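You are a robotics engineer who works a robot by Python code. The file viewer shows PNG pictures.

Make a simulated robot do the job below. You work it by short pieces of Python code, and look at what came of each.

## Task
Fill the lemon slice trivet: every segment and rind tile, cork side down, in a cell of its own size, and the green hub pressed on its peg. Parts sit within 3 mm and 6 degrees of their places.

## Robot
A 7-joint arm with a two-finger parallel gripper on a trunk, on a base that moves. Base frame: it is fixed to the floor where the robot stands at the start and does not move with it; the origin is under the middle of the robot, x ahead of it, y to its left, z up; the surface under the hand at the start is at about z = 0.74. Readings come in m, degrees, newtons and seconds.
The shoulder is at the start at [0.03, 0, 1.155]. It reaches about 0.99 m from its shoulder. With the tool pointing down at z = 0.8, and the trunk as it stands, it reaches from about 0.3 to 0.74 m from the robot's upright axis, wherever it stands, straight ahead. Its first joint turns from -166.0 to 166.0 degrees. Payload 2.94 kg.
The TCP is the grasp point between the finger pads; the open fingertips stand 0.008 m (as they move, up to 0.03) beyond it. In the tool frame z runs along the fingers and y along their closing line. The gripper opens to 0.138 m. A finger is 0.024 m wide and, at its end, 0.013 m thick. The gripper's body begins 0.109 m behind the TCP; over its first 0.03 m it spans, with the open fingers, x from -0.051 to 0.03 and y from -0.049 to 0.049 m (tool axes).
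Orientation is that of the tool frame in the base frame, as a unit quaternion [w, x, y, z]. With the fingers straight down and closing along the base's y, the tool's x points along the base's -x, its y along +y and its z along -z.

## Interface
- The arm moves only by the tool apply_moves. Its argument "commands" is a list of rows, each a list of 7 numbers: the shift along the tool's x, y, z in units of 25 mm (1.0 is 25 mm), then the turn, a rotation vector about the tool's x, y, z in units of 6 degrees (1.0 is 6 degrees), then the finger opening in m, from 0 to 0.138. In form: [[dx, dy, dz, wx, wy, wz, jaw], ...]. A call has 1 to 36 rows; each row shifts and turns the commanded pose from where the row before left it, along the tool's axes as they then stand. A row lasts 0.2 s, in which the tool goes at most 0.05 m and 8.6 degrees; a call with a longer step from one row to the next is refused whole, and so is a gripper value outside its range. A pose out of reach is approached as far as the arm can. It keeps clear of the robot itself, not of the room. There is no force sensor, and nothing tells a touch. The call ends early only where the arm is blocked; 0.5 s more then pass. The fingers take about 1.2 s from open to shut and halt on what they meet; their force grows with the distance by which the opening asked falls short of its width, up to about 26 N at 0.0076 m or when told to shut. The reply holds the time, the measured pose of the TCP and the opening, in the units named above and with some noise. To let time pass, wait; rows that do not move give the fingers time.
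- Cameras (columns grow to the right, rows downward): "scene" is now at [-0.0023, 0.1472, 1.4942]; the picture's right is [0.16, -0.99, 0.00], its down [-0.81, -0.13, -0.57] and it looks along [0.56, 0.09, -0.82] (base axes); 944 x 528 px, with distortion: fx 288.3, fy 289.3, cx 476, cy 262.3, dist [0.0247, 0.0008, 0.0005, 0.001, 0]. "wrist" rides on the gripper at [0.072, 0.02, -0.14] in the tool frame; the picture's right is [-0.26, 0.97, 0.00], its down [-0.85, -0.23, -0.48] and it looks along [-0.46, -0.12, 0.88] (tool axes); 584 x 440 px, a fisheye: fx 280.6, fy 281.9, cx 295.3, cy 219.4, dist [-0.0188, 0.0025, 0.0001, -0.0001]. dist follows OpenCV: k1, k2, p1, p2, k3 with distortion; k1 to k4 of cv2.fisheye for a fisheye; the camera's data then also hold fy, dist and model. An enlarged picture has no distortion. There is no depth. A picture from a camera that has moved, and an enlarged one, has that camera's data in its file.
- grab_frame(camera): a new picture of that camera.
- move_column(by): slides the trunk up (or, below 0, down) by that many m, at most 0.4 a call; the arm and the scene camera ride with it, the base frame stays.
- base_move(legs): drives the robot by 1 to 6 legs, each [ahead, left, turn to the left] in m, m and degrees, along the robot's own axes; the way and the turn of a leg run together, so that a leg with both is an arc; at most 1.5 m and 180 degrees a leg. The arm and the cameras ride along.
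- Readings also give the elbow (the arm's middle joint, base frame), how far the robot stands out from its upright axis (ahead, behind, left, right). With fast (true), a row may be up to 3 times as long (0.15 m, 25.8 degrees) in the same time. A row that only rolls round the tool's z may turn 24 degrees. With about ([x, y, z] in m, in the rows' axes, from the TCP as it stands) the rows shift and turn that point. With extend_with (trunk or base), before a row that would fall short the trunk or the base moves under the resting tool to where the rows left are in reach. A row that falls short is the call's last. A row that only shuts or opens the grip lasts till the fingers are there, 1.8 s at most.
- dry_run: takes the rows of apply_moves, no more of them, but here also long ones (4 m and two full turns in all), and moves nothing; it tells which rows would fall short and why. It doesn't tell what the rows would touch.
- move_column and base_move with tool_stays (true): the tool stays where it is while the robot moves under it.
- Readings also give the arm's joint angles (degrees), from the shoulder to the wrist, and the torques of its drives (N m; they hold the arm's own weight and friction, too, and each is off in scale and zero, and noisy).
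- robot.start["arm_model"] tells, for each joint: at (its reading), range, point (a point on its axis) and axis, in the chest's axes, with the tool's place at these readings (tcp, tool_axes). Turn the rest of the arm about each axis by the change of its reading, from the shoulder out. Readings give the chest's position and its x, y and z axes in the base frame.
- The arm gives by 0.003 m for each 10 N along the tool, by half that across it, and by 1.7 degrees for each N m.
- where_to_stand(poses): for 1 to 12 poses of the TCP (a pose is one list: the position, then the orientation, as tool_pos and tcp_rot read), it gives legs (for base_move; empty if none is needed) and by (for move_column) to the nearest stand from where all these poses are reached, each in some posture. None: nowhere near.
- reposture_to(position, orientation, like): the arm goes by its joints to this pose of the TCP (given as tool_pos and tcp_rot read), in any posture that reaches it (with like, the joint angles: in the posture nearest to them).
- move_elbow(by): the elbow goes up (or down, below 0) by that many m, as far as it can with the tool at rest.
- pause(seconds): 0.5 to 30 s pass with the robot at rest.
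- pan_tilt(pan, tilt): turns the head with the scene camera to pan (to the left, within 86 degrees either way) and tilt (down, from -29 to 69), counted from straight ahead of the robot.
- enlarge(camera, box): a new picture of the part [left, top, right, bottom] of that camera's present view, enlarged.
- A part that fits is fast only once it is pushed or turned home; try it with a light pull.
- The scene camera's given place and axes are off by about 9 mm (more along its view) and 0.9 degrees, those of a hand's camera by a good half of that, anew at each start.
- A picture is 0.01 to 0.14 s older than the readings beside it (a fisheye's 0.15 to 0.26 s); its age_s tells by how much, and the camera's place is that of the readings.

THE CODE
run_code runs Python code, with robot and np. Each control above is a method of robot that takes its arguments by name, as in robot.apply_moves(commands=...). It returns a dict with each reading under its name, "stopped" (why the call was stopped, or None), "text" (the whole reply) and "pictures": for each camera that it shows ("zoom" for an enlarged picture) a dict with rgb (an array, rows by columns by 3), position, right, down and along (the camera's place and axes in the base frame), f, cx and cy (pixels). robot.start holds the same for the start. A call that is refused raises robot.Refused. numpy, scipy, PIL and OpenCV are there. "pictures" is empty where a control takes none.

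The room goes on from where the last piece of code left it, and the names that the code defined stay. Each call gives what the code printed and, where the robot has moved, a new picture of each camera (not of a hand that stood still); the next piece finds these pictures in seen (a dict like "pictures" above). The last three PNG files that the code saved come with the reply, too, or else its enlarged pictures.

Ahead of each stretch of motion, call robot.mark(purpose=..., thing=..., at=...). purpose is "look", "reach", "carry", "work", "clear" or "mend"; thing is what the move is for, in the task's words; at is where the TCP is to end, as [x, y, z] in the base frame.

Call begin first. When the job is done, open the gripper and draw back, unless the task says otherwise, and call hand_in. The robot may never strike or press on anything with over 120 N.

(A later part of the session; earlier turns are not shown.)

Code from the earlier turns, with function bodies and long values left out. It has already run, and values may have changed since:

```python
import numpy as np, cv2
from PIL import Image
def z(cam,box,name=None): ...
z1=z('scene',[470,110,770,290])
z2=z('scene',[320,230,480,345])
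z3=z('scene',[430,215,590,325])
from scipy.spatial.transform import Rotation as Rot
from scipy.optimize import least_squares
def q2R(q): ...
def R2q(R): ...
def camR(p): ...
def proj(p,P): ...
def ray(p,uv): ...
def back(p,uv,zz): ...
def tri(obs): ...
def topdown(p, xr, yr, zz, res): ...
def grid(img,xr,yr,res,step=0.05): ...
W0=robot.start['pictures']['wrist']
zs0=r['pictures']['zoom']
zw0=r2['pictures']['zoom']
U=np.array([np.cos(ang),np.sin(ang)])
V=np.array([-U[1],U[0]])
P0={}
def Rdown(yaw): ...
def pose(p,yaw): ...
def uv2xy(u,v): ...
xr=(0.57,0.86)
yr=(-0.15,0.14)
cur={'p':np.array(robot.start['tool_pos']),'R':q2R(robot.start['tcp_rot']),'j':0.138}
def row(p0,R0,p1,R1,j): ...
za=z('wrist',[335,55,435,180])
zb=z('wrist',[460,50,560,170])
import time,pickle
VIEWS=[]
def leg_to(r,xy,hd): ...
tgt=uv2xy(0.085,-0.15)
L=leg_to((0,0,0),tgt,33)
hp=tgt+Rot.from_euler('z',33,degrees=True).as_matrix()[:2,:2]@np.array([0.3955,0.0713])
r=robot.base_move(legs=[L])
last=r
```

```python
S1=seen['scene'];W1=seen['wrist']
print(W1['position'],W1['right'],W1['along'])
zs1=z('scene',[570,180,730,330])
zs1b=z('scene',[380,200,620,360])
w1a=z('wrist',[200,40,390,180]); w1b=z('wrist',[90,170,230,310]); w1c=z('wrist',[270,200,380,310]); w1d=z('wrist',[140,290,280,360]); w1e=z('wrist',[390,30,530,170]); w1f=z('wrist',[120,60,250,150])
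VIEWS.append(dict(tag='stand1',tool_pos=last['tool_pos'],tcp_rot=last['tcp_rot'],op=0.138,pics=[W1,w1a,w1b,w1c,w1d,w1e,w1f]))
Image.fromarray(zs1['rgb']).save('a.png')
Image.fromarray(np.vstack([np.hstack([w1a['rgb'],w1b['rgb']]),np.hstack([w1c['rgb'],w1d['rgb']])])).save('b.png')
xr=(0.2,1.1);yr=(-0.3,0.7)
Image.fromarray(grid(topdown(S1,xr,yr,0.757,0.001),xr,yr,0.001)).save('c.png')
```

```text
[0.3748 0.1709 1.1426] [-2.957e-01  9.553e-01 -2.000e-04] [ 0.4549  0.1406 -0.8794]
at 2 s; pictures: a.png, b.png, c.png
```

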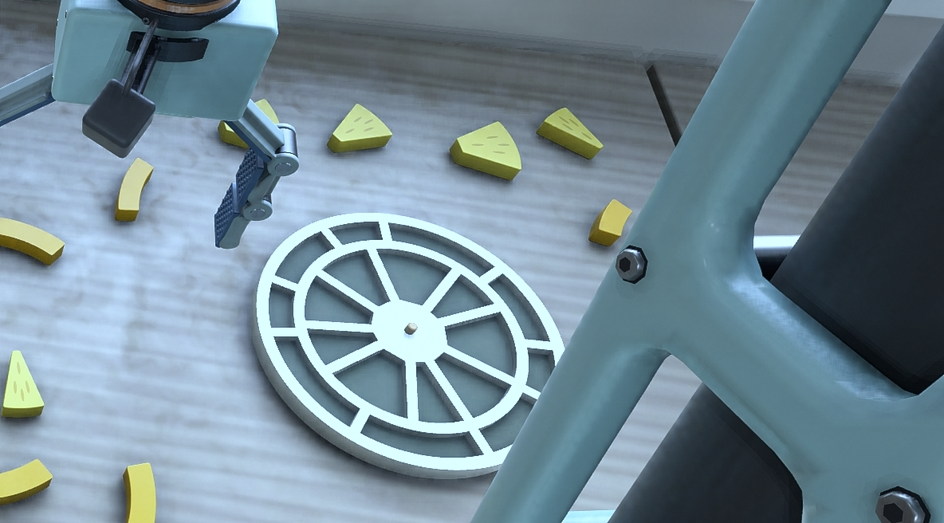

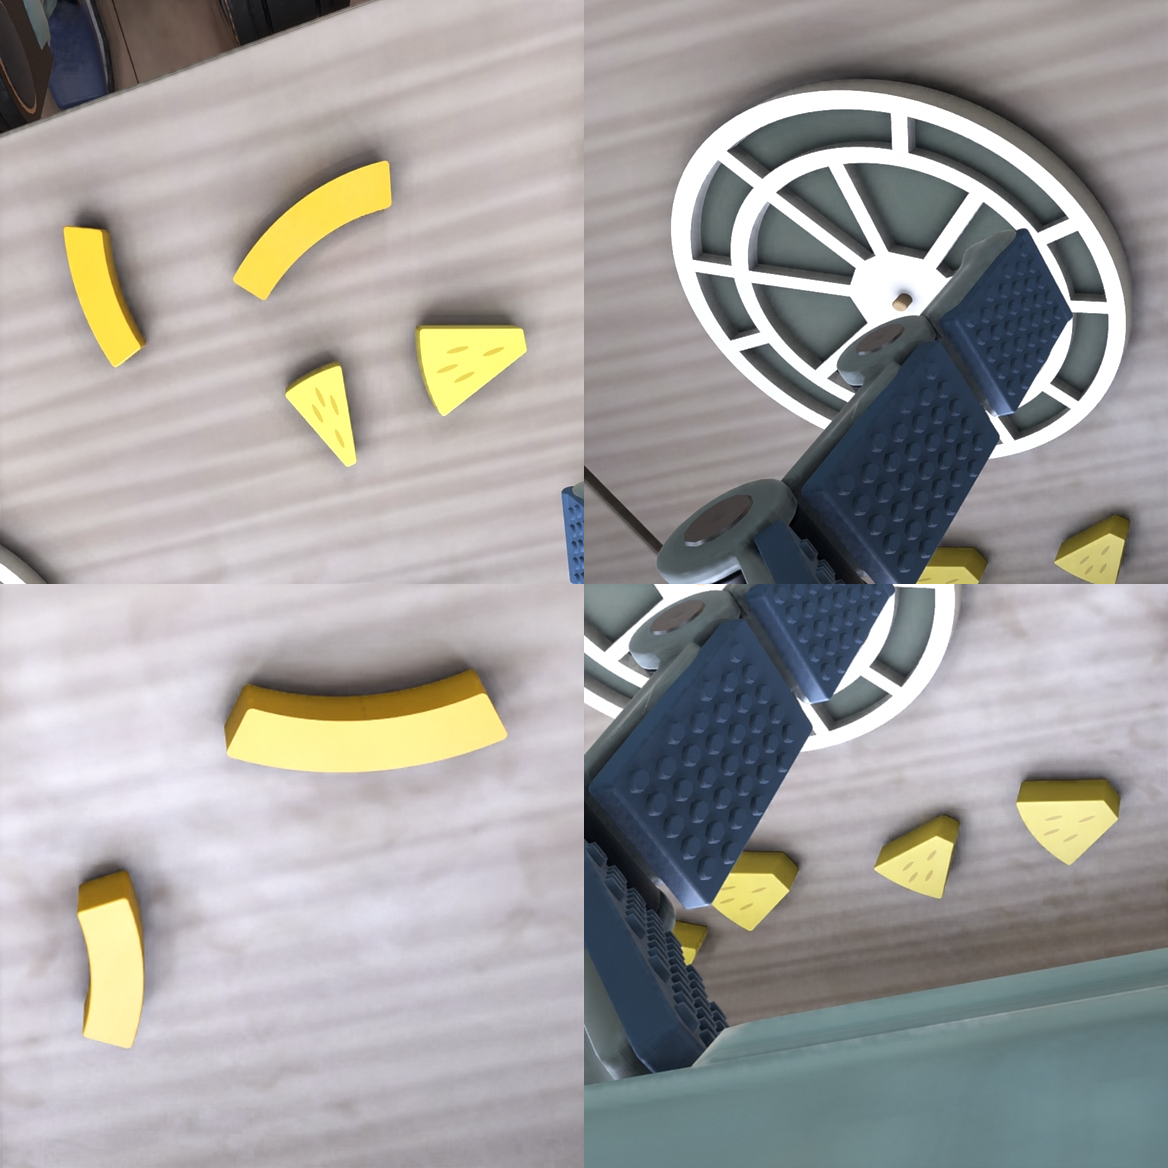

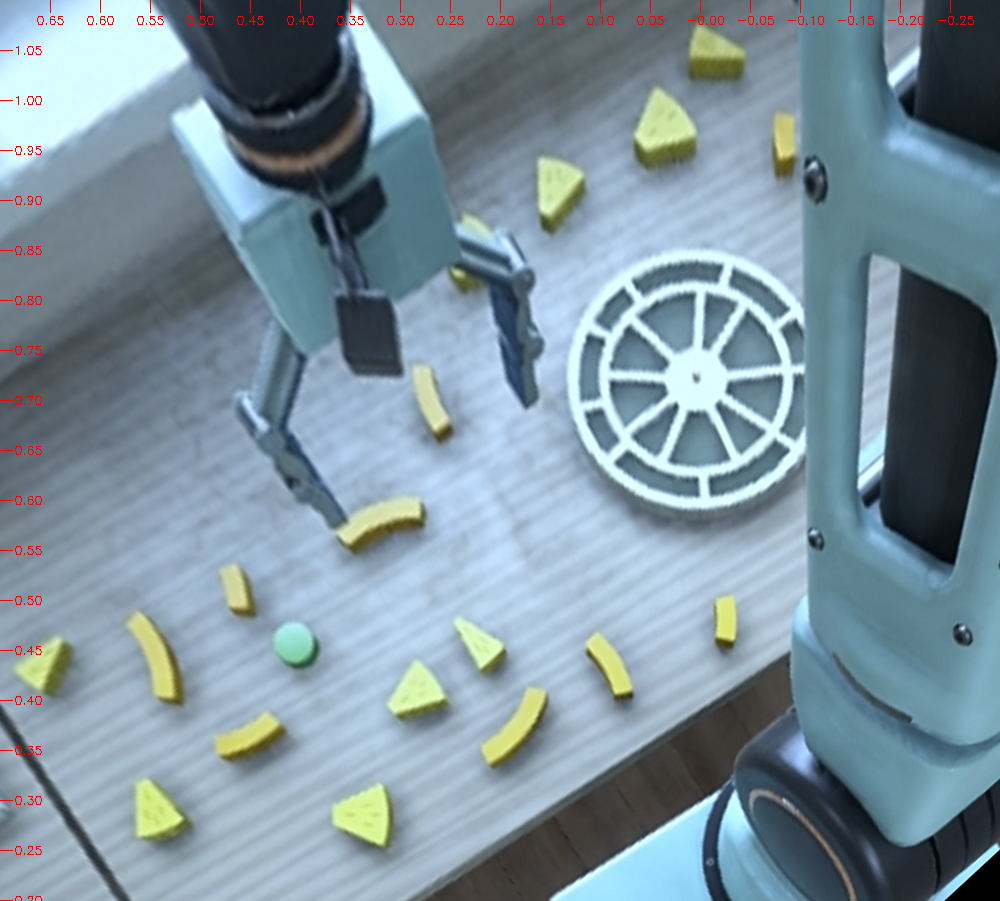

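```python
from scipy.ndimage import map_coordinates, gaussian_filter1d, label
SH=dict(s_in=0.0325,s_out=0.0853,r_in=0.0975,r_out=0.1155,w=0.0055,wr=0.0055)
def sector(rin,rout,half,w,flat,step=0.003,m=0.0025):
    # outline points and outward normals; origin at trivet centre, x along the middle
    a=np.radians(half); P=[];N=[]
    n=lambda L:max(2,int(L/step))
    nom_o=0.085 if rout<0.1 else 0.115; nom_i=0.032 if flat else 0.097
    ao=a-np.arcsin(w/rout)
    t=np.linspace(-1,1,n(2*a*nom_o-0.011))*(ao-m/rout); d=np.c_[np.cos(t),np.sin(t)]; P.append(d*rout);N.append(d)
    if flat:
        hy=rin*np.tan(a)-w/np.cos(a); y=np.linspace(-1,1,3)*max(hy-m,0.0005); P.append(np.c_[np.full(3,rin),y]);N.append(np.tile([-1.,0],(3,1)))
        s0=rin*np.cos(a)+hy*np.sin(a)
    else:
        ai=a-np.arcsin(w/rin); t=np.linspace(-1,1,n(2*a*nom_i-0.011))*(ai-m/rin); d=np.c_[np.cos(t),np.sin(t)]; P.append(d*rin);N.append(-d)
        s0=np.sqrt(rin**2-w*w)
    s1=np.sqrt(rout**2-w*w); s=np.linspace(s0+m,s1-m,14 if flat else 7)
    for sg in (1,-1):
        e=np.array([np.cos(a),sg*np.sin(a)]); nn=np.array([-np.sin(a),sg*np.cos(a)])
        P.append(s[:,None]*e-w*nn);N.append(np.tile(nn,(len(s),1)))
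    return np.vstack(P),np.vstack(N)
def sector_poly(rin,rout,half,w,flat):
    a=np.radians(half); ao=a-np.arcsin(w/rout); t=np.linspace(-ao,ao,20); O=np.c_[np.cos(t),np.sin(t)]*rout
    if flat: hy=rin*np.tan(a)-w/np.cos(a); I=np.array([[rin,hy],[rin,-hy]])
    else: ai=a-np.arcsin(w/rin); t=np.linspace(ai,-ai,20); I=np.c_[np.cos(t),np.sin(t)]*rin
    return np.vstack([O,I])
def tpar(kind,size,sh):
    return (sh['s_in'],sh['s_out'],size/2,sh['w'],True) if kind=='s' else (sh['r_in'],sh['r_out'],size/2,sh['wr'],False)
GR={'s':0.059,'r':0.1065}   # tile frame origin: this far out from the trivet centre
def R2(d): a=np.radians(d); return np.array([[np.cos(a),-np.sin(a)],[np.sin(a),np.cos(a)]])
def tile_pts(kind,size,x,y,th,zz,sh=None):
    P,N=sector(*tpar(kind,size,sh or SH)); R=R2(th)
    return np.c_[(P-[GR[kind],0])@R.T+[x,y],np.full(len(P),zz)],np.c_[N@R.T,np.zeros(len(P))]
def tile_poly(kind,size,x,y,th,zz,sh=None):
    P=sector_poly(*tpar(kind,size,sh or SH)); return np.c_[(P-[GR[kind],0])@R2(th).T+[x,y],np.full(len(P),zz)]
def yellow(img):
    f=img.astype(float); return (np.minimum(f[...,0],f[...,1])-f[...,2])
def init_tile(p,kind,sizes,xy,zz,rad=0.065):
    res=0.001; xr=(xy[0]-rad,xy[0]+rad); yr=(xy[1]-rad,xy[1]+rad)
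    im=topdown(p,xr,yr,zz,res); f=im.astype(float); m=(yellow(im)>25)
    lab,n=label(m); c=int(rad/res); idx=np.argwhere(lab>0); k=lab[tuple(idx[np.argmin(((idx-c)**2).sum(1))])]; m=lab==k
    g=f[...,0]+f[...,1]; top=m&(g>0.88*np.percentile(g[m],80))
    ij=np.argwhere(top); cen=np.array([xr[1]-ij[:,0].mean()*res,yr[1]-ij[:,1].mean()*res]); best=(0,)
    for s in sizes:
        Q=sector_poly(*tpar(kind,s,SH))-[GR[kind],0]; M=cv2.moments((Q*1000).astype(np.float32)); c0=np.array([M['m10'],M['m01']])/M['m00']/1000
        for th in range(0,360,3):
            o=cen-R2(th)@c0; W=Q@R2(th).T+o; px=np.c_[(yr[1]-W[:,1])/res,(xr[1]-W[:,0])/res]
            t=np.zeros(top.shape,np.uint8); cv2.fillPoly(t,[np.round(px*8).astype(np.int32)],1,shift=3); t=t>0
            iou=(t&top).sum()/(t|top).sum()
            if iou>best[0]: best=(iou,s,o[0],o[1],th)
    return best
T={}
P0['sH']=np.array([0.97,0.035]);P0['sI']=np.array([1.05,-0.012]);P0['r9']=np.array([0.965,-0.083])
for k in P0:
    if k=='hub':continue
    p=zs1 if k in('sH','sI','r9') else zs0
    b=init_tile(p,k[0],(30,40,50) if k[0]=='s' else (28,40,52),P0[k][:2],0.758)
    T[k]=dict(kind=k[0],size=b[1],pose=np.array(b[2:],float)); print(k,np.round(b,3))
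```

```text
sA [  0.852  30.      0.439   0.646 141.   ]
sB [  0.947  40.      0.294   0.538 201.   ]
sC [  0.937  50.      0.286   0.33  270.   ]
sD [8.47e-01 4.00e+01 4.07e-01 2.79e-01 3.06e+02]
sE [7.85e-01 3.00e+01 4.60e-01 2.16e-01 2.25e+02]
sF [  0.643  30.      0.862   0.213 210.   ]
sG [9.00e-01 4.00e+01 9.15e-01 1.38e-01 3.39e+02]
r1 [  0.976  52.      0.446   0.533 291.   ]
r2 [  0.902  28.      0.513   0.456 285.   ]
r3 [  0.937  40.      0.364   0.444 207.   ]
r4 [ 0.891 52.     0.586  0.314 21.   ]
r5 [  0.837  40.      0.703   0.264 105.   ]
r6 [9.63e-01 5.20e+01 3.74e-01 1.74e-01 2.31e+02]
r7 [9.50e-01 4.00e+01 4.39e-01 8.10e-02 3.03e+02]
r8 [ 9.66e-01  2.80e+01  4.85e-01 -3.50e-02  2.70e+02]
sH [9.31e-01 5.00e+01 9.73e-01 3.90e-02 3.12e+02]
sI [ 8.910e-01  3.000e+01  1.051e+00 -1.900e-02  7.500e+01]
r9 [ 9.72e-01  2.80e+01  9.62e-01 -8.50e-02  9.30e+01]
at 2 s; pictures: none, as the robot has not moved
```

```python
np.set_printoptions(suppress=True,linewidth=160,precision=4)
T['sF'].update(size=50,pose=np.array([0.853,0.219,298.]))
def edges(p,P,N,k_in,k_out,mode='first',thr=12,occl=None):
    # measured edge pixel for each model point; returns uv, pixel normal, ok
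    uv=proj(p,P); Tn=np.cross([0,0,1.],N) if N.shape[1]==3 else None
    t=proj(p,P+Tn*1e-4)-uv; t/=np.linalg.norm(t,axis=1)[:,None]; n=np.c_[t[:,1],-t[:,0]]
    dn=(proj(p,P+N*1e-4)-uv); sc=(dn*n).sum(1); n*=np.sign(sc)[:,None]; sc=np.abs(sc)/1e-4   # px per m
    H,Wd=p['rgb'].shape[:2]; out=np.zeros(len(P)); ok=np.zeros(len(P),bool); img=p['rgb'].astype(np.float32)
    for i in range(len(P)):
        a=max(k_in*sc[i],2.5)+1.5; b=max(k_out*sc[i],2.5)+1.5
        s=np.arange(-a,b,0.5); q=uv[i]+s[:,None]*n[i]
        if not np.isfinite(q).all() or q.min()<2 or q[:,0].max()>Wd-3 or q[:,1].max()>H-3 or len(s)>400: continue
        pr=sum(cv2.remap(img,(q[:,0]+o*t[i,0]).astype(np.float32)[None],(q[:,1]+o*t[i,1]).astype(np.float32)[None],cv2.INTER_LINEAR)[0] for o in(-1.5,0,1.5))/3
        g=np.linalg.norm(gaussian_filter1d(pr,1.6,axis=0,order=1,mode='nearest'),axis=1)*2
        if mode=='white': g=-gaussian_filter1d(pr.min(1),1.6,order=1,mode='nearest')*2*1.7
        pk=[j for j in range(2,len(s)-2) if g[j]>=g[j-1] and g[j]>g[j+1] and g[j]>max(thr,0.4*g.max())]
        if not pk: continue
        j=pk[0]; ins=pr[max(j-6,0)]; ou=pr[min(j+6,len(s)-1)]
        if mode=='first' and not(min(ins[0],ins[1])-ins[2]>25): continue
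        if mode=='white' and ins.min()<190: continue
        if occl is not None and occl(ou): continue
        den=g[j-1]-2*g[j]+g[j+1]; out[i]=s[j]+(0.25*(g[j-1]-g[j+1])/den if den<0 else 0); ok[i]=True
    return uv+out[:,None]*n,n,ok,sc
blue=lambda c:(c[2]>c[0]+22 and c[0]<125)
def fit_tile(p,kind,size,pose,zz,wins=(0.006,0.004,0.002,0.0012),freez=False):
    x=np.array(list(pose)+[zz],float)
    for w in wins:
        P,N=tile_pts(kind,size,*x); e,n,ok,sc=edges(p,P,N,w,w,occl=blue if p.get('cam')!='scene' else None)
        if ok.sum()<8: return None
        def f(v):
            xx=x+np.r_[v[0]*1e-3,v[1]*1e-3,v[2],v[3]*1e-3 if freez else 0]
            return np.r_[(((proj(p,tile_pts(kind,size,*xx)[0])-e)*n).sum(1)/sc*1000)[ok],v*0.01]
        s=least_squares(f,np.zeros(4),loss='soft_l1',f_scale=0.3); v=s.x; x=x+np.r_[v[0]*1e-3,v[1]*1e-3,v[2],v[3]*1e-3 if freez else 0]
    return x,ok.mean(),np.sqrt(np.mean(s.fun[:-4]**2))
def draw(img,p,P,col=(255,0,0),closed=True,sc=1):
    uv=proj(p,P)
    if np.abs(uv).max()<5000: cv2.polylines(img,[np.round(((uv+0.5)*sc-0.5)*16).astype(np.int32)],closed,col,1,cv2.LINE_AA,shift=4)
for p in (zs0,zs1,zs1b,z1,z2,z3): p['cam']='scene'
im=zs0['rgb'].copy(); im1=zs1['rgb'].copy()
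for k,t in T.items():
    p=zs1 if k in('sH','sI','r9') else zs0
    o=fit_tile(p,t['kind'],t['size'],t['pose'],0.758,wins=(0.005,0.004,0.003,0.002)); print(k,t['size'],o)
    t['pose']=o[0][:3]; t['scene']=o[0][:3].copy(); draw(im1 if p is zs1 else im,p,tile_poly(t['kind'],t['size'],*o[0]))
Image.fromarray(np.vstack([im,im1])).save('a.png')
```

```text
sA 30 (array([  0.4397,   0.646 , 142.0608,   0.758 ]), np.float64(1.0), np.float64(1.1526137852685299))
sB 40 (array([  0.294 ,   0.5378, 200.3745,   0.758 ]), np.float64(1.0), np.float64(0.611934441023153))
sC 50 (array([  0.2863,   0.3302, 271.6324,   0.758 ]), np.float64(1.0), np.float64(0.5669734757497612))
sD 40 (array([  0.4085,   0.2792, 307.1882,   0.758 ]), np.float64(0.9574468085106383), np.float64(0.5573643198934083))
sE 30 (array([  0.4626,   0.2168, 222.9781,   0.758 ]), np.float64(0.8333333333333334), np.float64(0.6334654087315394))
sF 50 (array([  0.8528,   0.2194, 313.1241,   0.758 ]), np.float64(0.6346153846153846), np.float64(0.6999763514576635))
sG 40 (array([  0.9169,   0.1378, 340.8725,   0.758 ]), np.float64(0.9787234042553191), np.float64(1.0701780322155598))
r1 52 (array([  0.4462,   0.5335, 291.3855,   0.758 ]), np.float64(1.0), np.float64(0.8650921105813089))
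r2 28 (array([  0.5139,   0.4559, 284.0837,   0.758 ]), np.float64(1.0), np.float64(0.4943692805105883))
r3 40 (array([  0.3643,   0.4439, 207.1274,   0.758 ]), np.float64(1.0), np.float64(0.5110736569590983))
r4 52 (array([ 0.5867,  0.3139, 22.6203,  0.758 ]), np.float64(0.9714285714285714), np.float64(1.0243844760469494))
r5 40 (array([  0.7043,   0.264 , 108.5902,   0.758 ]), np.float64(0.9272727272727272), np.float64(0.5402713434362201))
r6 52 (array([  0.374 ,   0.1743, 231.5657,   0.758 ]), np.float64(1.0), np.float64(0.7994626056247536))
r7 40 (array([  0.4391,   0.0811, 301.6037,   0.758 ]), np.float64(1.0), np.float64(0.5648019850930647))
r8 28 (array([  0.4846,  -0.0344, 270.9827,   0.758 ]), np.float64(1.0), np.float64(0.5418623972856008))
sH 50 (array([  0.9733,   0.0385, 310.9832,   0.758 ]), np.float64(1.0), np.float64(0.6751146859436863))
sI 30 (array([ 1.0511, -0.0185, 74.7916,  0.758 ]), np.float64(1.0), np.float64(0.6347875524759111))
r9 28 (array([ 0.9624, -0.085 , 92.9722,  0.758 ]), np.float64(1.0), np.float64(0.5230722850382247))
at 2 s; pictures: a.png
```

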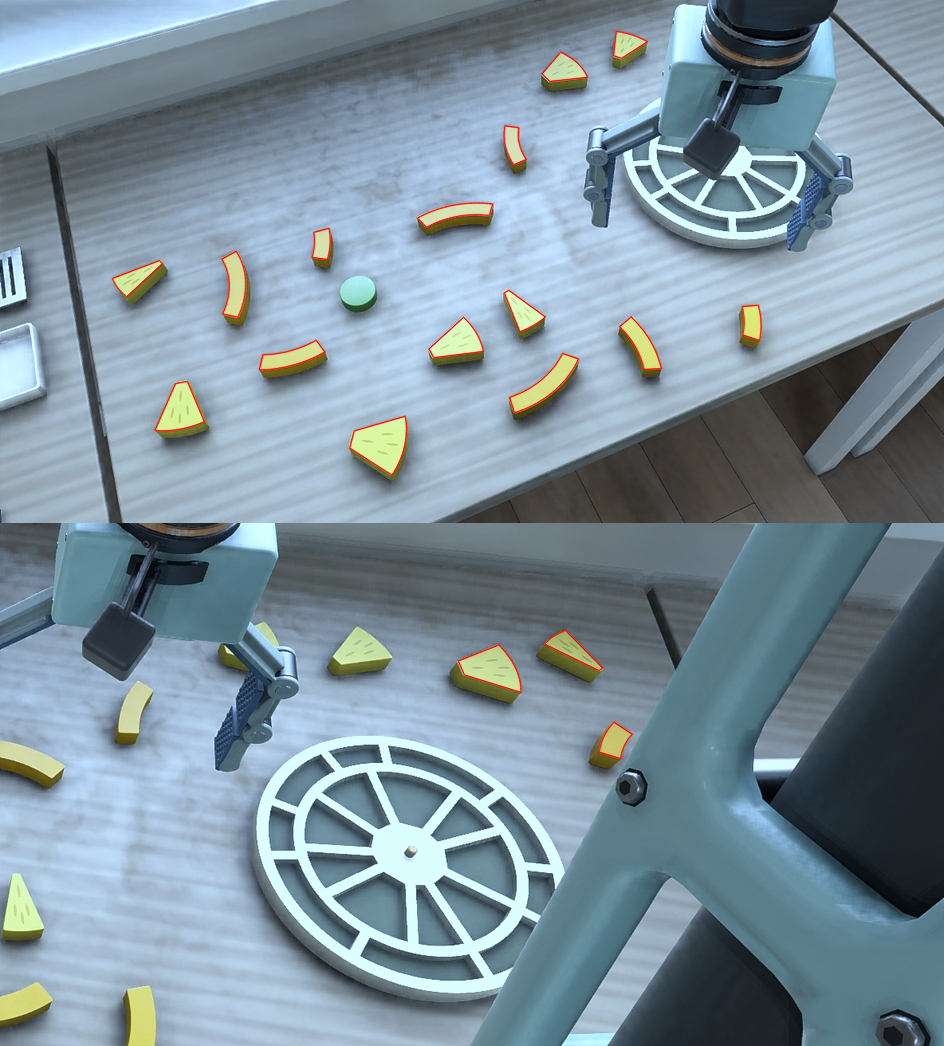

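```python
TV=dict(x=0.712,y=-0.004,z=0.755,yaw=0.0,rh=0.031,r1=0.087,r2=0.096,r3=0.117,r4=0.127,hw=0.004)
SA=np.array([-2.6,47.3,87.6,128.0,157.8,206.8,236.9,277.1,327.6]); RA=np.array([-15.6,36.1,64.4,105,133,184.2,235.7,276.5,304.4])
SS=[50,40,40,30,50,30,40,50,30]; RS=[52,28,40,28,52,52,40,28,40]
SA0=np.r_[0,np.cumsum(SS)[:-1]]; RA0=np.r_[0,np.cumsum(RS)[:-1]]
TV['yaw']=(SA-SA0).mean(); TV['roff']=(RA-RA0).mean()-TV['yaw']; print(SA-SA0,RA-RA0)
def cell_ang(kind,i,tv): return tv['yaw']+(SA0[i]+SS[i]/2 if kind=='s' else tv['roff']+RA0[i]+RS[i]/2)
def cpar(kind,i,tv): return (tv['rh'],tv['r1'],SS[i]/2,tv['hw'],True) if kind=='s' else (tv['r2'],tv['r3'],RS[i]/2,tv['hw'],False)
def triv_pts(tv,ids=False):
    P=[];N=[];I=[]
    for kind in 'sr':
        for i in range(9):
            p_,n_=sector(*cpar(kind,i,tv),step=0.006); R=R2(cell_ang(kind,i,tv)); P.append(p_@R.T);N.append(-n_@R.T); I+=[kind+str(i)]*len(p_)
    t=np.radians(np.arange(0,360,3)); d=np.c_[np.cos(t),np.sin(t)]; P.append(d*tv['r4']);N.append(d); I+=['rim']*len(d)
    P=np.vstack(P)+[tv['x'],tv['y']];N=np.vstack(N)
    o=(np.c_[P,np.full(len(P),tv['z'])],np.c_[N,np.zeros(len(P))])
    return o+(np.array(I),) if ids else o
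def cell_poly(kind,i,tv):
    P=sector_poly(*cpar(kind,i,tv))@R2(cell_ang(kind,i,tv)).T+[tv['x'],tv['y']]; return np.c_[P,np.full(len(P),tv['z'])]
def fit_triv(p,tv,wins=(0.004,0.003,0.002,0.0012),free=('x','y','yaw'),mask=None):
    tv=dict(tv); scl=np.array([1 if k in('yaw','roff') else 1e-3 for k in free])
    for w in wins:
        P,N=triv_pts(tv); e,n,ok,sc=edges(p,P,N,w,w,mode='white',occl=(lambda c:(c[2]>c[0]+28 and c[0]<110) or min(c[0],c[1])-c[2]>25) if p.get('cam')!='scene' else None)
        if mask is not None: ok&=mask(P)
        if ok.sum()<12: return None
        def up(v): return {**tv,**{k:tv[k]+a*b for k,a,b in zip(free,v,scl)}}
        f=lambda v: np.r_[(((proj(p,triv_pts(up(v))[0])-e)*n).sum(1)/sc*1000)[ok],v*0.01]
        s=least_squares(f,np.zeros(len(free)),loss='cauchy',f_scale=0.4 if w<0.0025 else 1.5); tv=up(s.x)
    return tv,(e,n,ok,sc),np.median(np.abs(s.fun))
OBS=[]
def add_tile_obs(view,p,k,pose,zz=0.758):
    t=T[k]; o=fit_tile(p,t['kind'],t['size'],pose,zz,wins=(0.004,0.003,0.002,0.002))
    if o is None: print('fail',k); return
    P,N=tile_pts(t['kind'],t['size'],*o[0]); e,n,ok,sc=edges(p,P,N,0.002,0.002,occl=blue if p.get('cam')!='scene' else None)
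    print(view,k,o[0],'%.2f %.2f'%o[1:],'px/mm %.1f'%(sc.mean()/1000))
    if ok.mean()>0.6 and o[2]<1.3: OBS.append(dict(view=view,p=p,obj=k,e=e,n=n,ok=ok,sc=sc))
    return o[0]
def inview(p,P,m=3):
    uv=proj(p,P); H,W_=p['rgb'].shape[:2]; return (uv.min()>m) and uv[:,0].max()<W_-m and uv[:,1].max()<H-m and ((P-p['position'])@p['along']>0).all()
za0,zb0=VIEWS[0]['pics'][2:4]
for view,p,ks in [('w0',za0,['r6','sD','sE']),('w0',zb0,['sC','sB','r3']),('w1',w1a,['r6','r7','sD','sE']),('w1',w1c,['r4','r5']),('w1',w1d,['sF','sG']),('w1',w1e,['sC','sB','r3']),('w1',w1f,['r8'])]:
    for k in ks:
        b=init_tile(p,T[k]['kind'],(T[k]['size'],),T[k]['scene'][:2]-[0.01,0.006],0.758)
        add_tile_obs(view,p,k,[b[2],b[3],T[k]['scene'][2]])
for k in T:
    if k not in('sH','sI','r9'): add_tile_obs('s0',zs0,k,T[k]['scene'])
for k in('sH','sI','r9'): add_tile_obs('s1',zs1,k,T[k]['scene'])
for view,p,d in [('w0',zw0,(0,0)),('w1',w1b,(0,0)),('s1',zs1,(0.012,0.006))]:
    o=fit_triv(p,{**TV,'x':TV['x']+d[0],'y':TV['y']+d[1]},wins=(0.007,0.005,0.004,0.003,0.002),free=('x','y','yaw','z')); e,n,ok,sc=o[1]
    print(view,{k:round(o[0][k],4) for k in('x','y','z','yaw')},ok.mean(),o[2])
    OBS.append(dict(view=view,p=p,obj='triv',e=e,n=n,ok=ok,sc=sc))
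```

```text
[-2.6 -2.7 -2.4 -2.  -2.2 -3.2 -3.1 -2.9 -2.4] [-15.6 -15.9 -15.6 -15.  -15.  -15.8 -16.3 -15.5 -15.6]
w0 r6 [  0.3659   0.1703 231.6482   0.758 ] 1.00 0.51 px/mm 2.8
w0 sD [  0.3989   0.273  307.8061   0.758 ] 1.00 0.07 px/mm 2.8
w0 sE [  0.4524   0.2128 224.11     0.758 ] 1.00 0.12 px/mm 2.6
w0 sC [  0.2803   0.3214 271.7758   0.758 ] 1.00 0.23 px/mm 1.2
w0 sB [  0.2874   0.5221 200.8851   0.758 ] 1.00 0.38 px/mm 1.3
w0 r3 [  0.355    0.4316 207.4299   0.758 ] 1.00 0.44 px/mm 1.0
w1 r6 [  0.3665   0.1752 231.2052   0.758 ] 1.00 0.52 px/mm 2.2
w1 r7 [  0.4295   0.0847 301.5015   0.758 ] 1.00 0.42 px/mm 2.0
w1 sD [  0.4      0.2775 307.3683   0.758 ] 1.00 0.08 px/mm 2.0
w1 sE [  0.4529   0.217  223.7753   0.758 ] 1.00 0.11 px/mm 1.9
w1 r4 [ 0.5731  0.3112 21.5368  0.758 ] 1.00 0.60 px/mm 2.8
w1 r5 [  0.687    0.2622 108.2179   0.758 ] 1.00 0.19 px/mm 2.7
w1 sF [  0.8306   0.2187 313.6726   0.758 ] 1.00 0.23 px/mm 1.4
w1 sG [  0.8931   0.1386 340.7652   0.758 ] 1.00 0.35 px/mm 1.3
w1 sC [  0.2822   0.3271 271.4748   0.758 ] 1.00 0.23 px/mm 1.7
w1 sB [  0.2899   0.5291 200.6582   0.758 ] 1.00 0.14 px/mm 1.5
w1 r3 [  0.3573   0.4374 207.0113   0.758 ] 1.00 0.32 px/mm 1.4
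w1 r8 [  0.4735  -0.0273 270.8501   0.758 ] 1.00 0.23 px/mm 2.5
s0 sA [  0.4397   0.646  142.0645   0.758 ] 1.00 1.15 px/mm 0.8
s0 sB [  0.294    0.5378 200.3722   0.758 ] 1.00 0.61 px/mm 1.0
s0 sC [  0.2863   0.3302 271.633    0.758 ] 1.00 0.57 px/mm 1.0
s0 sD [  0.4085   0.2792 307.2      0.758 ] 0.96 0.56 px/mm 0.9
s0 sE [  0.4626   0.2168 222.9666   0.758 ] 0.83 0.60 px/mm 0.8
s0 sF [  0.8528   0.2194 313.101    0.758 ] 0.63 0.69 px/mm 0.6
s0 sG [  0.9169   0.1378 340.8776   0.758 ] 0.98 1.07 px/mm 0.6
s0 r1 [  0.4462   0.5335 291.3849   0.758 ] 1.00 0.87 px/mm 0.9
s0 r2 [  0.5139   0.4559 284.0741   0.758 ] 1.00 0.49 px/mm 0.8
s0 r3 [  0.3643   0.4439 207.127    0.758 ] 1.00 0.51 px/mm 0.8
s0 r4 [ 0.5867  0.3139 22.6176  0.758 ] 0.97 1.02 px/mm 0.7
s0 r5 [  0.7043   0.264  108.5863   0.758 ] 0.93 0.54 px/mm 0.7
s0 r6 [  0.374    0.1743 231.5686   0.758 ] 1.00 0.80 px/mm 0.9
s0 r7 [  0.4391   0.0811 301.5998   0.758 ] 1.00 0.56 px/mm 0.9
s0 r8 [  0.4846  -0.0344 270.9964   0.758 ] 1.00 0.54 px/mm 0.9
s1 sH [  0.9733   0.0385 310.9835   0.758 ] 1.00 0.68 px/mm 0.9
s1 sI [ 1.0511 -0.0185 74.7666  0.758 ] 1.00 0.63 px/mm 0.8
s1 r9 [ 0.9624 -0.085  92.9704  0.758 ] 1.00 0.52 px/mm 1.1
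w0 {'x': np.float64(0.7101), 'y': np.float64(-0.0034), 'z': np.float64(0.7568), 'yaw': np.float64(-2.5728)} 1.0 0.35903879194077504
w1 {'x': np.float64(0.71), 'y': np.float64(-0.0022), 'z': np.float64(0.7525), 'yaw': np.float64(-3.0666)} 0.7002583979328165 0.31168255234599473
s1 {'x': np.float64(0.7141), 'y': np.float64(0.0036), 'z': np.float64(0.7643), 'yaw': np.float64(-3.0762)} 0.9457364341085271 0.35091755556803805
at 2 s; pictures: none, as the robot has not moved
```

```python
SH.update(ds=10.,dr=12.); TV.update(ds=10.,dr=12.)
def tpar(kind,size,sh):
    return (sh['s_in'],sh['s_out'],(40+(size-40)/10*sh['ds'])/2,sh['w'],True) if kind=='s' else (sh['r_in'],sh['r_out'],(40+(size-40)/12*sh['dr'])/2,sh['wr'],False)
def sector(rin,rout,half,w,flat,step=0.003,m=0.0025):
    a=np.radians(half); P=[];N=[]; an=np.radians(min((15,20,25) if flat else (14,20,26),key=lambda v:abs(v-half)))
    n=lambda L:max(2,int(L/step))
    nom_o=0.085 if rout<0.1 else 0.115; nom_i=0.032 if flat else 0.097
    ao=a-np.arcsin(w/rout)
    t=np.linspace(-1,1,n(2*an*nom_o-0.011))*(ao-m/rout); d=np.c_[np.cos(t),np.sin(t)]; P.append(d*rout);N.append(d)
    if flat:
        hy=rin*np.tan(a)-w/np.cos(a); y=np.linspace(-1,1,3)*max(hy-m,0.0005); P.append(np.c_[np.full(3,rin),y]);N.append(np.tile([-1.,0],(3,1)))
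        s0=rin*np.cos(a)+hy*np.sin(a)
    else:
        ai=a-np.arcsin(w/rin); t=np.linspace(-1,1,n(2*an*nom_i-0.011))*(ai-m/rin); d=np.c_[np.cos(t),np.sin(t)]; P.append(d*rin);N.append(-d)
        s0=np.sqrt(rin**2-w*w)
    s1=np.sqrt(rout**2-w*w); s=np.linspace(s0+m,s1-m,14 if flat else 7)
    for sg in (1,-1):
        e=np.array([np.cos(a),sg*np.sin(a)]); nn=np.array([-np.sin(a),sg*np.cos(a)])
        P.append(s[:,None]*e-w*nn);N.append(np.tile(nn,(len(s),1)))
    return np.vstack(P),np.vstack(N)
def csize(kind,tv): return 40+(np.array(SS)-40)/10*tv['ds'] if kind=='s' else 40+(np.array(RS)-40)/12*tv['dr']
def cell_ang(kind,i,tv):
    s=csize(kind,tv); return tv['yaw']+s[:i].sum()+s[i]/2+(0 if kind=='s' else tv['roff'])
def cpar(kind,i,tv):
    h=csize(kind,tv)[i]/2
    return (tv['rh'],tv['r1'],h,tv['hw'],True) if kind=='s' else (tv['r2'],tv['r3'],h,tv['hw'],False)
CAL={'w':np.zeros(6),'s':np.zeros(6)}; EPS={}; ZT=0.758
def corr(p,d,e=None):
    R=camR(p); pos=p['position']+R@d[:3]*1e-3; R=R@Rot.from_rotvec(d[3:],degrees=True).as_matrix()
    if e is not None: pos=pos+e[:3]*1e-3; R=Rot.from_rotvec(e[3:],degrees=True).as_matrix()@R
    return {**p,'position':pos,'right':R[:,0],'down':R[:,1],'along':R[:,2]}
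from scipy.sparse import lil_matrix
def bundle(OBS,eps_t=0.5,eps_r=0.05,verbose=True,shapes=True):
    global ZT
    names=[];x0=[];sig=[];mu=[]
    def add(n,v,s,m=None): names.append(n);x0.append(v);sig.append(s);mu.append(v if m is None else m)
    for c,(st,sr) in (('w',(3.5,0.35)),('s',(7,0.6))):
        for i in range(6): add(('cal',c,i),CAL[c][i],st if i<3 else sr,0)
    views=sorted({o['view'] for o in OBS}); objs=sorted({o['obj'] for o in OBS if not o['obj'].startswith('triv')})
    for v in views:
        for i in range(6): add(('eps',v,i),EPS.get(v,np.zeros(6))[i],eps_t if i<3 else eps_r,0)
    for k in objs:
        for i in range(3): add(('t',k,i),T[k]['pose'][i]*(1000 if i<2 else 1),100)
    add(('zt',),ZT*1000,100)
    ang_=('yaw','roff','ds','dr')
    for k in SH: add(('sh',k),SH[k]*(1 if k in ang_ else 1000),3 if shapes else 1e-3)
    for k in TV: add(('tv',k),TV[k]*(1 if k in ang_ else 1000),(100 if k in('x','y','z','yaw') else 3 if shapes else 1e-3))
    ix={n:i for i,n in enumerate(names)}; x0=np.array(x0,float);sig=np.array(sig,float);mu=np.array(mu,float)
    def unpack(x):
        g=lambda *n:x[ix[n]]
        return ({c:x[ix['cal',c,0]:ix['cal',c,0]+6] for c in 'ws'},{v:x[ix['eps',v,0]:ix['eps',v,0]+6] for v in views},
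          {k:x[ix['t',k,0]:ix['t',k,0]+3]*[1e-3,1e-3,1] for k in objs},g('zt')/1000,
          {k:g('sh',k)/(1 if k in ang_ else 1000) for k in SH},{k:g('tv',k)/(1 if k in ang_ else 1000) for k in TV})
    def res1(o,U_,cache):
        cal,eps,tp,zt,sh,tv=U_
        if o['obj'] not in cache: cache[o['obj']]=triv_pts(tv)[0] if o['obj']=='triv' else tile_pts(T[o['obj']]['kind'],T[o['obj']]['size'],*tp[o['obj']],zt,sh)[0]
        pc=corr(o['p'],cal[o['view'][0]],eps[o['view']]); ok=o['ok']
        return ((proj(pc,cache[o['obj']][ok])-o['e'][ok])*o['n'][ok]).sum(1)
    def dep(o):
        d=[ix['cal',o['view'][0],i] for i in range(6)]+[ix['eps',o['view'],i] for i in range(6)]
        if o['obj']=='triv': return d+[ix['tv',k] for k in TV]
        return d+[ix['t',o['obj'],i] for i in range(3)]+[ix['zt',]]+[ix['sh',k] for k in SH]
    x=x0.copy()
    for it in range(7):
        U_=unpack(x); c={}; r0=[res1(o,U_,c) for o in OBS]; Hs=np.diag(1/sig**2); gs=(x-mu)/sig**2
        deps=[dep(o) for o in OBS]; J=[np.zeros((len(r_),len(d))) for r_,d in zip(r0,deps)]
        for j in range(len(x)):
            xx=x.copy(); xx[j]+=1e-3; U2=None; c2=dict(c) if names[j][0] in('cal','eps') else {}
            for oi,o in enumerate(OBS):
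                if j in deps[oi]:
                    U2=U2 or unpack(xx); J[oi][:,deps[oi].index(j)]=(res1(o,U2,c2)-r0[oi])/1e-3
        for o,r_,Jo,d in zip(OBS,r0,J,deps):
            s=np.hypot(0.3,0.12*o['sc'][o['ok']]/1000); w=1/(s*3)**2
            if it>1: w=w/(1+(r_/(2*s))**2)
            Hs[np.ix_(d,d)]+=Jo.T@(Jo*w[:,None]); gs[d]+=Jo.T@(w*r_)
        x=x-np.linalg.solve(Hs,gs)
    sd=np.sqrt(np.diag(np.linalg.inv(Hs))); U_=unpack(x); cal,eps,tp,ZT,sh,tv=U_
    CAL.update(cal);EPS.update(eps);SH.update(sh);TV.update(tv)
    for k in tp: T[k]['pose']=tp[k]
    if verbose:
        for c in 'ws': print('cal',c,cal[c].round(2),sd[ix['cal',c,0]:ix['cal',c,0]+6].round(2))
        print('zt %.4f +-%.2f'%(ZT,sd[ix['zt',]])); print({k:(round(float(v),4),round(float(sd[ix['sh',k]]),2)) for k,v in sh.items()}); print({k:(round(float(v),4),round(float(sd[ix['tv',k]]),2)) for k,v in tv.items()})
        for v in views: print(v,eps[v].round(2))
        c={}; print(' '.join('%s/%s:%.2f'%(o['view'],o['obj'],np.median(np.abs(res1(o,U_,c)/o['sc'][o['ok']]*1000))) for o in OBS))
t0=time.time(); bundle(OBS); print(time.time()-t0)
for k in T: print(k,T[k]['size'],T[k]['pose'].round(4),round(T[k]['pose'][:2]@U,3),round(T[k]['pose'][:2]@V,3))
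```

```text
cal w [-0.18  0.67 -1.08  0.68 -0.07 -0.04] [1.46 1.95 3.   0.04 0.14 0.25]
cal s [-1.65  6.11  1.82 -0.69  0.04 -0.11] [1.7  2.1  4.1  0.06 0.17 0.24]
zt 0.7470 +-5.12
{'s_in': (0.0315, 1.4), 's_out': (0.086, 1.48), 'r_in': (0.097, 1.31), 'r_out': (0.1163, 1.39), 'w': (0.0051, 0.48), 'wr': (0.005, 0.42), 'ds': (9.9702, 0.24), 'dr': (12.1932, 0.16)}
{'x': (0.7082, 4.49), 'y': (-0.0045, 3.24), 'z': (0.7495, 5.12), 'yaw': (-2.7131, 0.29), 'rh': (0.0305, 0.28), 'r1': (0.0869, 0.76), 'r2': (0.0963, 0.84), 'r3': (0.1173, 1.02), 'r4': (0.1276, 1.11), 'hw': (0.0042, 0.04), 'roff': (-12.9999, 0.05), 'ds': (9.9996, 0.06), 'dr': (11.9964, 0.04)}
s0 [ 0.2   0.04 -0.03  0.01 -0.02 -0.01]
s1 [-0.16 -0.15  0.01 -0.02  0.02  0.01]
w0 [-0.2   0.01 -0.38  0.02  0.01 -0.14]
w1 [ 0.18  0.1   0.41 -0.02 -0.    0.14]
w0/r6:0.06 w0/sD:0.02 w0/sE:0.05 w0/sC:0.16 w0/sB:0.13 w0/r3:0.15 w1/r6:0.11 w1/r7:0.11 w1/sD:0.05 w1/sE:0.06 w1/r4:0.12 w1/r5:0.19 w1/sF:0.07 w1/sG:0.04 w1/sC:0.05 w1/sB:0.09 w1/r3:0.07 w1/r8:0.08 s0/sA:0.07 s0/sB:0.03 s0/sC:0.05 s0/sD:0.08 s0/sE:0.05 s0/sF:0.06 s0/sG:0.09 s0/r1:0.12 s0/r2:0.19 s0/r3:0.17 s0/r4:0.20 s0/r5:0.26 s0/r6:0.17 s0/r7:0.12 s0/r8:0.07 s1/sH:0.06 s1/sI:0.07 s1/r9:0.14 w0/triv:0.02 w1/triv:0.03 s1/triv:0.05
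4.703840970993042
sA 30 [  0.427    0.6445 141.8623] 0.71 0.307
sB 40 [  0.2823   0.5376 200.3239] 0.53 0.296
sC 50 [  0.2746   0.3299 271.4211] 0.41 0.126
sD 40 [  0.3965   0.2787 307.4775] 0.484 0.017
sE 30 [  0.4512   0.2164 223.9338] 0.496 -0.065
sF 50 [  0.8351   0.2188 314.0277] 0.819 -0.273
sG 40 [  0.8985   0.1373 341.0519] 0.828 -0.376
r1 52 [  0.4332   0.5325 291.261 ] 0.654 0.209
r2 28 [  0.5007   0.4548 284.0414] 0.668 0.108
r3 40 [  0.3522   0.4432 207.1681] 0.537 0.179
r4 52 [ 0.5733  0.3129 21.7348] 0.651 -0.051
r5 40 [  0.6898   0.2627 108.3505] 0.721 -0.157
r6 52 [  0.3625   0.1735 231.36  ] 0.398 -0.053
r7 40 [  0.4274   0.0801 301.877 ] 0.402 -0.166
r8 28 [  0.4732  -0.0354 271.3025] 0.377 -0.288
sH 50 [  0.9612   0.0314 311.7017] 0.822 -0.499
sI 30 [ 1.0391 -0.0261 75.5318] 0.856 -0.589
r9 28 [ 0.9523 -0.0927 93.1733] 0.747 -0.598
at 2 s; pictures: none, as the robot has not moved
```

```python
def yaw_of(R): return np.degrees(np.arctan2(-R[0,1],R[1,1]))
def wrap(a): return (a+180)%360-180
CMD=dict(p=np.array(last['tool_pos']),yaw=yaw_of(q2R(last['tcp_rot'])),j=0.138); LOG=[]
def bez(C,t):
    C=np.array(C,float); Q=np.broadcast_to(C[:,None,:],(len(C),len(t),3)).copy()
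    while len(Q)>1: Q=Q[:-1]*(1-t)[None,:,None]+Q[1:]*t[None,:,None]
    return Q[0]
def ease(n,a=0.3):
    t=(np.arange(n)+0.5)/n; v=np.minimum(1,np.minimum(t,1-t)/a+0.08); return np.cumsum(v)/v.sum()
def plan(p1,yaw1,jaw,via=(),vmax=0.042,wmax=8.2,turn=(0,1),start=None,nmin=2,jaw_from=0.0):
    s=start or CMD; p0=s['p']; C=[p0]+[np.array(v,float) for v in via]+[np.array(p1,float)]
    t=np.linspace(0,1,600); B=bez(C,t); ds=np.r_[0,np.linalg.norm(np.diff(B,axis=0),axis=1)]; S_=np.cumsum(ds); f=S_/max(S_[-1],1e-9) if S_[-1]>1e-6 else t
    Y=s['yaw']+(yaw1-s['yaw'])*np.clip((f-turn[0])/(turn[1]-turn[0]),0,1)
    cost=np.cumsum(np.maximum(ds/vmax,np.r_[0,np.abs(np.diff(Y))]/wmax)+1e-9)
    for n in range(nmin,80):
        e=ease(n,min(0.3,2.5/n))
        if np.diff(np.r_[0,e]).max()*cost[-1]<=1: break
    c=e*cost[-1]; Pn=np.stack([np.interp(c,cost,B[:,i]) for i in range(3)],1); Yn=np.interp(c,cost,Y); fn=np.interp(c,cost,f)
    return [dict(p=a,yaw=b,j=(jaw if g>=jaw_from else s['j'])) for a,b,g in zip(Pn,Yn,fn)]
def to_rows(W):
    rows=[];s=CMD
    for w in W: rows.append(row(s['p'],Rdown(s['yaw']),w['p'],Rdown(w['yaw']),w['j'])); s=w
    return rows
def hold(s,j,n=1): return [dict(p=s['p'].copy(),yaw=s['yaw'],j=j) for _ in range(n)]
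def go(W,check=True):
    global last
    rows=to_rows(W); assert len(rows)<=36,len(rows)
    if check:
        d=robot.dry_run(commands=rows)['text']
        if 'every row is in reach' not in d: raise RuntimeError(d)
    r=robot.apply_moves(commands=rows); last=r; CMD.update(p=W[-1]['p'].copy(),yaw=W[-1]['yaw'],j=W[-1]['j'])
    R=q2R(r['tcp_rot']); er=Rot.from_matrix(R@Rdown(CMD['yaw']).T).as_rotvec(degrees=True)
    print('rows',len(rows),'t',r['t'],'cmd',CMD['p'].round(4),round(CMD['yaw'],1),'err mm',((np.array(r['tool_pos'])-CMD['p'])*1000).round(1),'deg',er.round(2),'open',r['opening'],'q',r['joint angles'],'stopped',r['stopped'])
    LOG.append((dict(CMD),{k:v for k,v in r.items() if k!='pictures'},{k:v for k,v in r['pictures'].get('wrist',{}).items() if k!='rgb'}))
    if r['stopped']: raise RuntimeError(r['text'])
    return r
def mark(purpose,thing,at): robot.mark(purpose=purpose,thing=thing,at=[float(v) for v in at])
t=T['r7']['pose']; hp=np.array([t[0],t[1],0.83])
mark('reach','rind tile',[t[0],t[1],0.775])
r=go(plan(hp,wrap(t[2]+90),0.038,via=[hp+[0,0,0.06]]))
print(r['pictures'].keys(), r['pictures']['wrist']['position'],r['pictures']['wrist']['age_s'])
g=robot.grab_frame(camera='wrist')['pictures']['wrist']; print(g['position'],g['age_s'])
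```

```text
rows 7 t 3.8 cmd [0.4274 0.0801 0.83  ] 31.9 err mm [ 1.   0.4 -0.5] deg [0.08 0.14 0.03] open 0.0377 q [3.6, 31.1, 0.7, 142.1, -1.5, 6.9, -1.0] stopped None
Traceback (most recent call last):
  File "code15", line 42, in <module>
    print(r['pictures'].keys(), r['pictures']['wrist']['position'],r['pictures']['wrist']['age_s'])
                                ~~~~~~~~~~~~~^^^^^^^^^
KeyError: 'wrist'
at 4 s; pictures: scene, wrist
```

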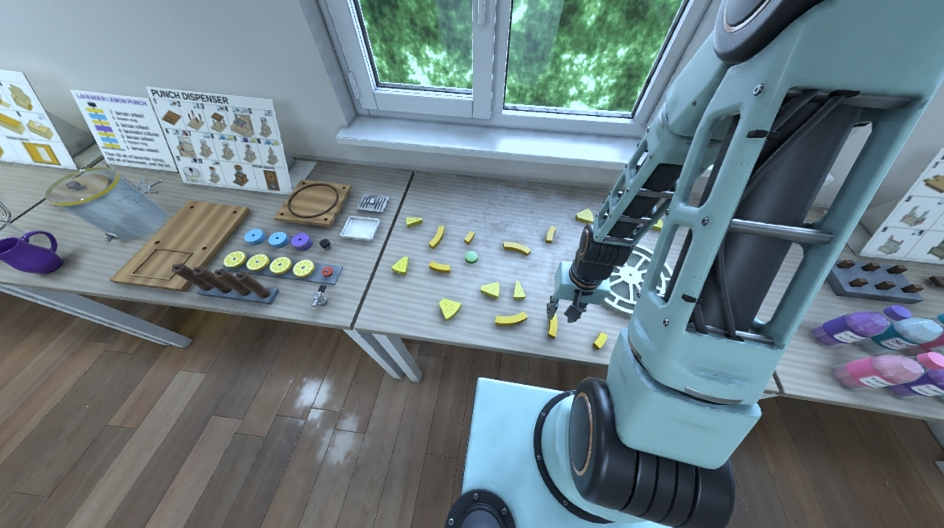

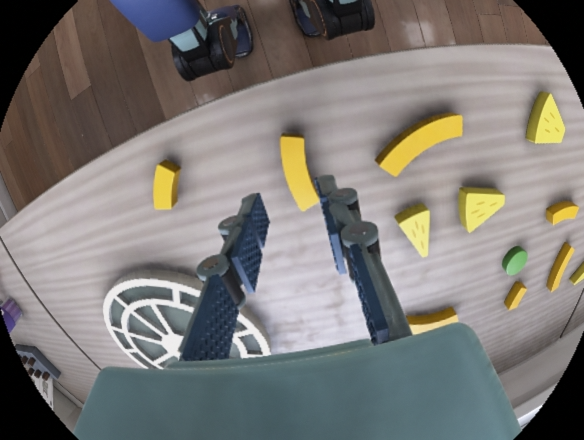

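```python
W2=robot.grab_frame(camera='wrist')['pictures']['wrist']; print(W2['position'],W2['age_s'])
w2a=z('wrist',[230,120,370,260]); w2b=z('wrist',[365,90,525,270]); w2c=z('wrist',[95,260,275,375]); w2d=z('wrist',[130,145,210,225]); w2e=z('wrist',[490,80,584,170]); w2f=z('wrist',[480,190,584,320])
VIEWS.append(dict(tag='w2',tool_pos=last['tool_pos'],tcp_rot=last['tcp_rot'],op=last['opening'],pics=[W2,w2a,w2b,w2c,w2d,w2e,w2f]))
def cw(p,view=None): return corr(p,CAL['w'],EPS.get(view))
def add_w(view,p,ks,wins=(0.006,0.004,0.003,0.002)):
    pc=cw(p,view)
    for k in ks:
        t=T[k]; o=fit_tile(pc,t['kind'],t['size'],t['pose'],ZT,wins=wins)
        if o is None: print('fail',k); continue
        P,N=tile_pts(t['kind'],t['size'],*o[0]); e,n,ok,sc=edges(pc,P,N,0.0015,0.0015,occl=blue)
        print(view,k,((o[0][:3]-t['pose'])*[1000,1000,1]).round(2),'%.2f %.2f'%o[1:],'px/mm %.1f'%(sc.mean()/1000))
        if ok.mean()>0.5 and o[2]<0.8: OBS.append(dict(view=view,p=p,obj=k,e=e,n=n,ok=ok,sc=sc))
def add_tv(view,p,wins=(0.005,0.004,0.003,0.002,0.0015)):
    o=fit_triv(cw(p,view),TV,wins=wins,free=('x','y','yaw','z')); e,n,ok,sc=o[1]
    print(view,'triv',{k:round(float(o[0][k]-TV[k])*(1 if k=='yaw' else 1000),2) for k in('x','y','z','yaw')},round(ok.mean(),2),round(o[2],3))
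    if o[2]<0.3: OBS.append(dict(view=view,p=p,obj='triv',e=e,n=n,ok=ok,sc=sc))
add_w('w2',w2a,['r7']);add_w('w2',w2b,['r6','sD','sE']);add_w('w2',w2d,['r8']);add_w('w2',w2e,['sC']);add_w('w2',w2f,['r3','r2']); add_tv('w2',w2c)
Image.fromarray(cv2.resize(w2a['rgb'],None,fx=2,fy=2,interpolation=cv2.INTER_CUBIC)).save('a.png')
Image.fromarray(np.hstack([w2b['rgb'],w2c['rgb']])).save('b.png')
```

```text
[0.3582 0.0573 0.971 ] 0.154
w2 r7 [ 2.17  0.23 -0.05] 0.98 0.09 px/mm 4.6
w2 r6 [1.5  1.18 0.16] 1.00 0.23 px/mm 2.6
w2 sD [1.63 1.83 0.16] 1.00 0.15 px/mm 2.3
w2 sE [2.13 1.58 0.18] 1.00 0.11 px/mm 2.2
w2 r8 [ 3.04 -0.75  0.59] 1.00 0.25 px/mm 6.3
w2 sC [0.56 1.71 0.08] 1.00 0.17 px/mm 1.6
w2 r3 [0.72 3.21 0.14] 1.00 0.38 px/mm 1.8
w2 r2 [ 1.97  3.4  -0.39] 1.00 0.15 px/mm 1.3
w2 triv {'x': 1.51, 'y': 0.86, 'z': 2.63, 'yaw': 0.17} 0.52 0.063
at 4 s; pictures: a.png, b.png
```

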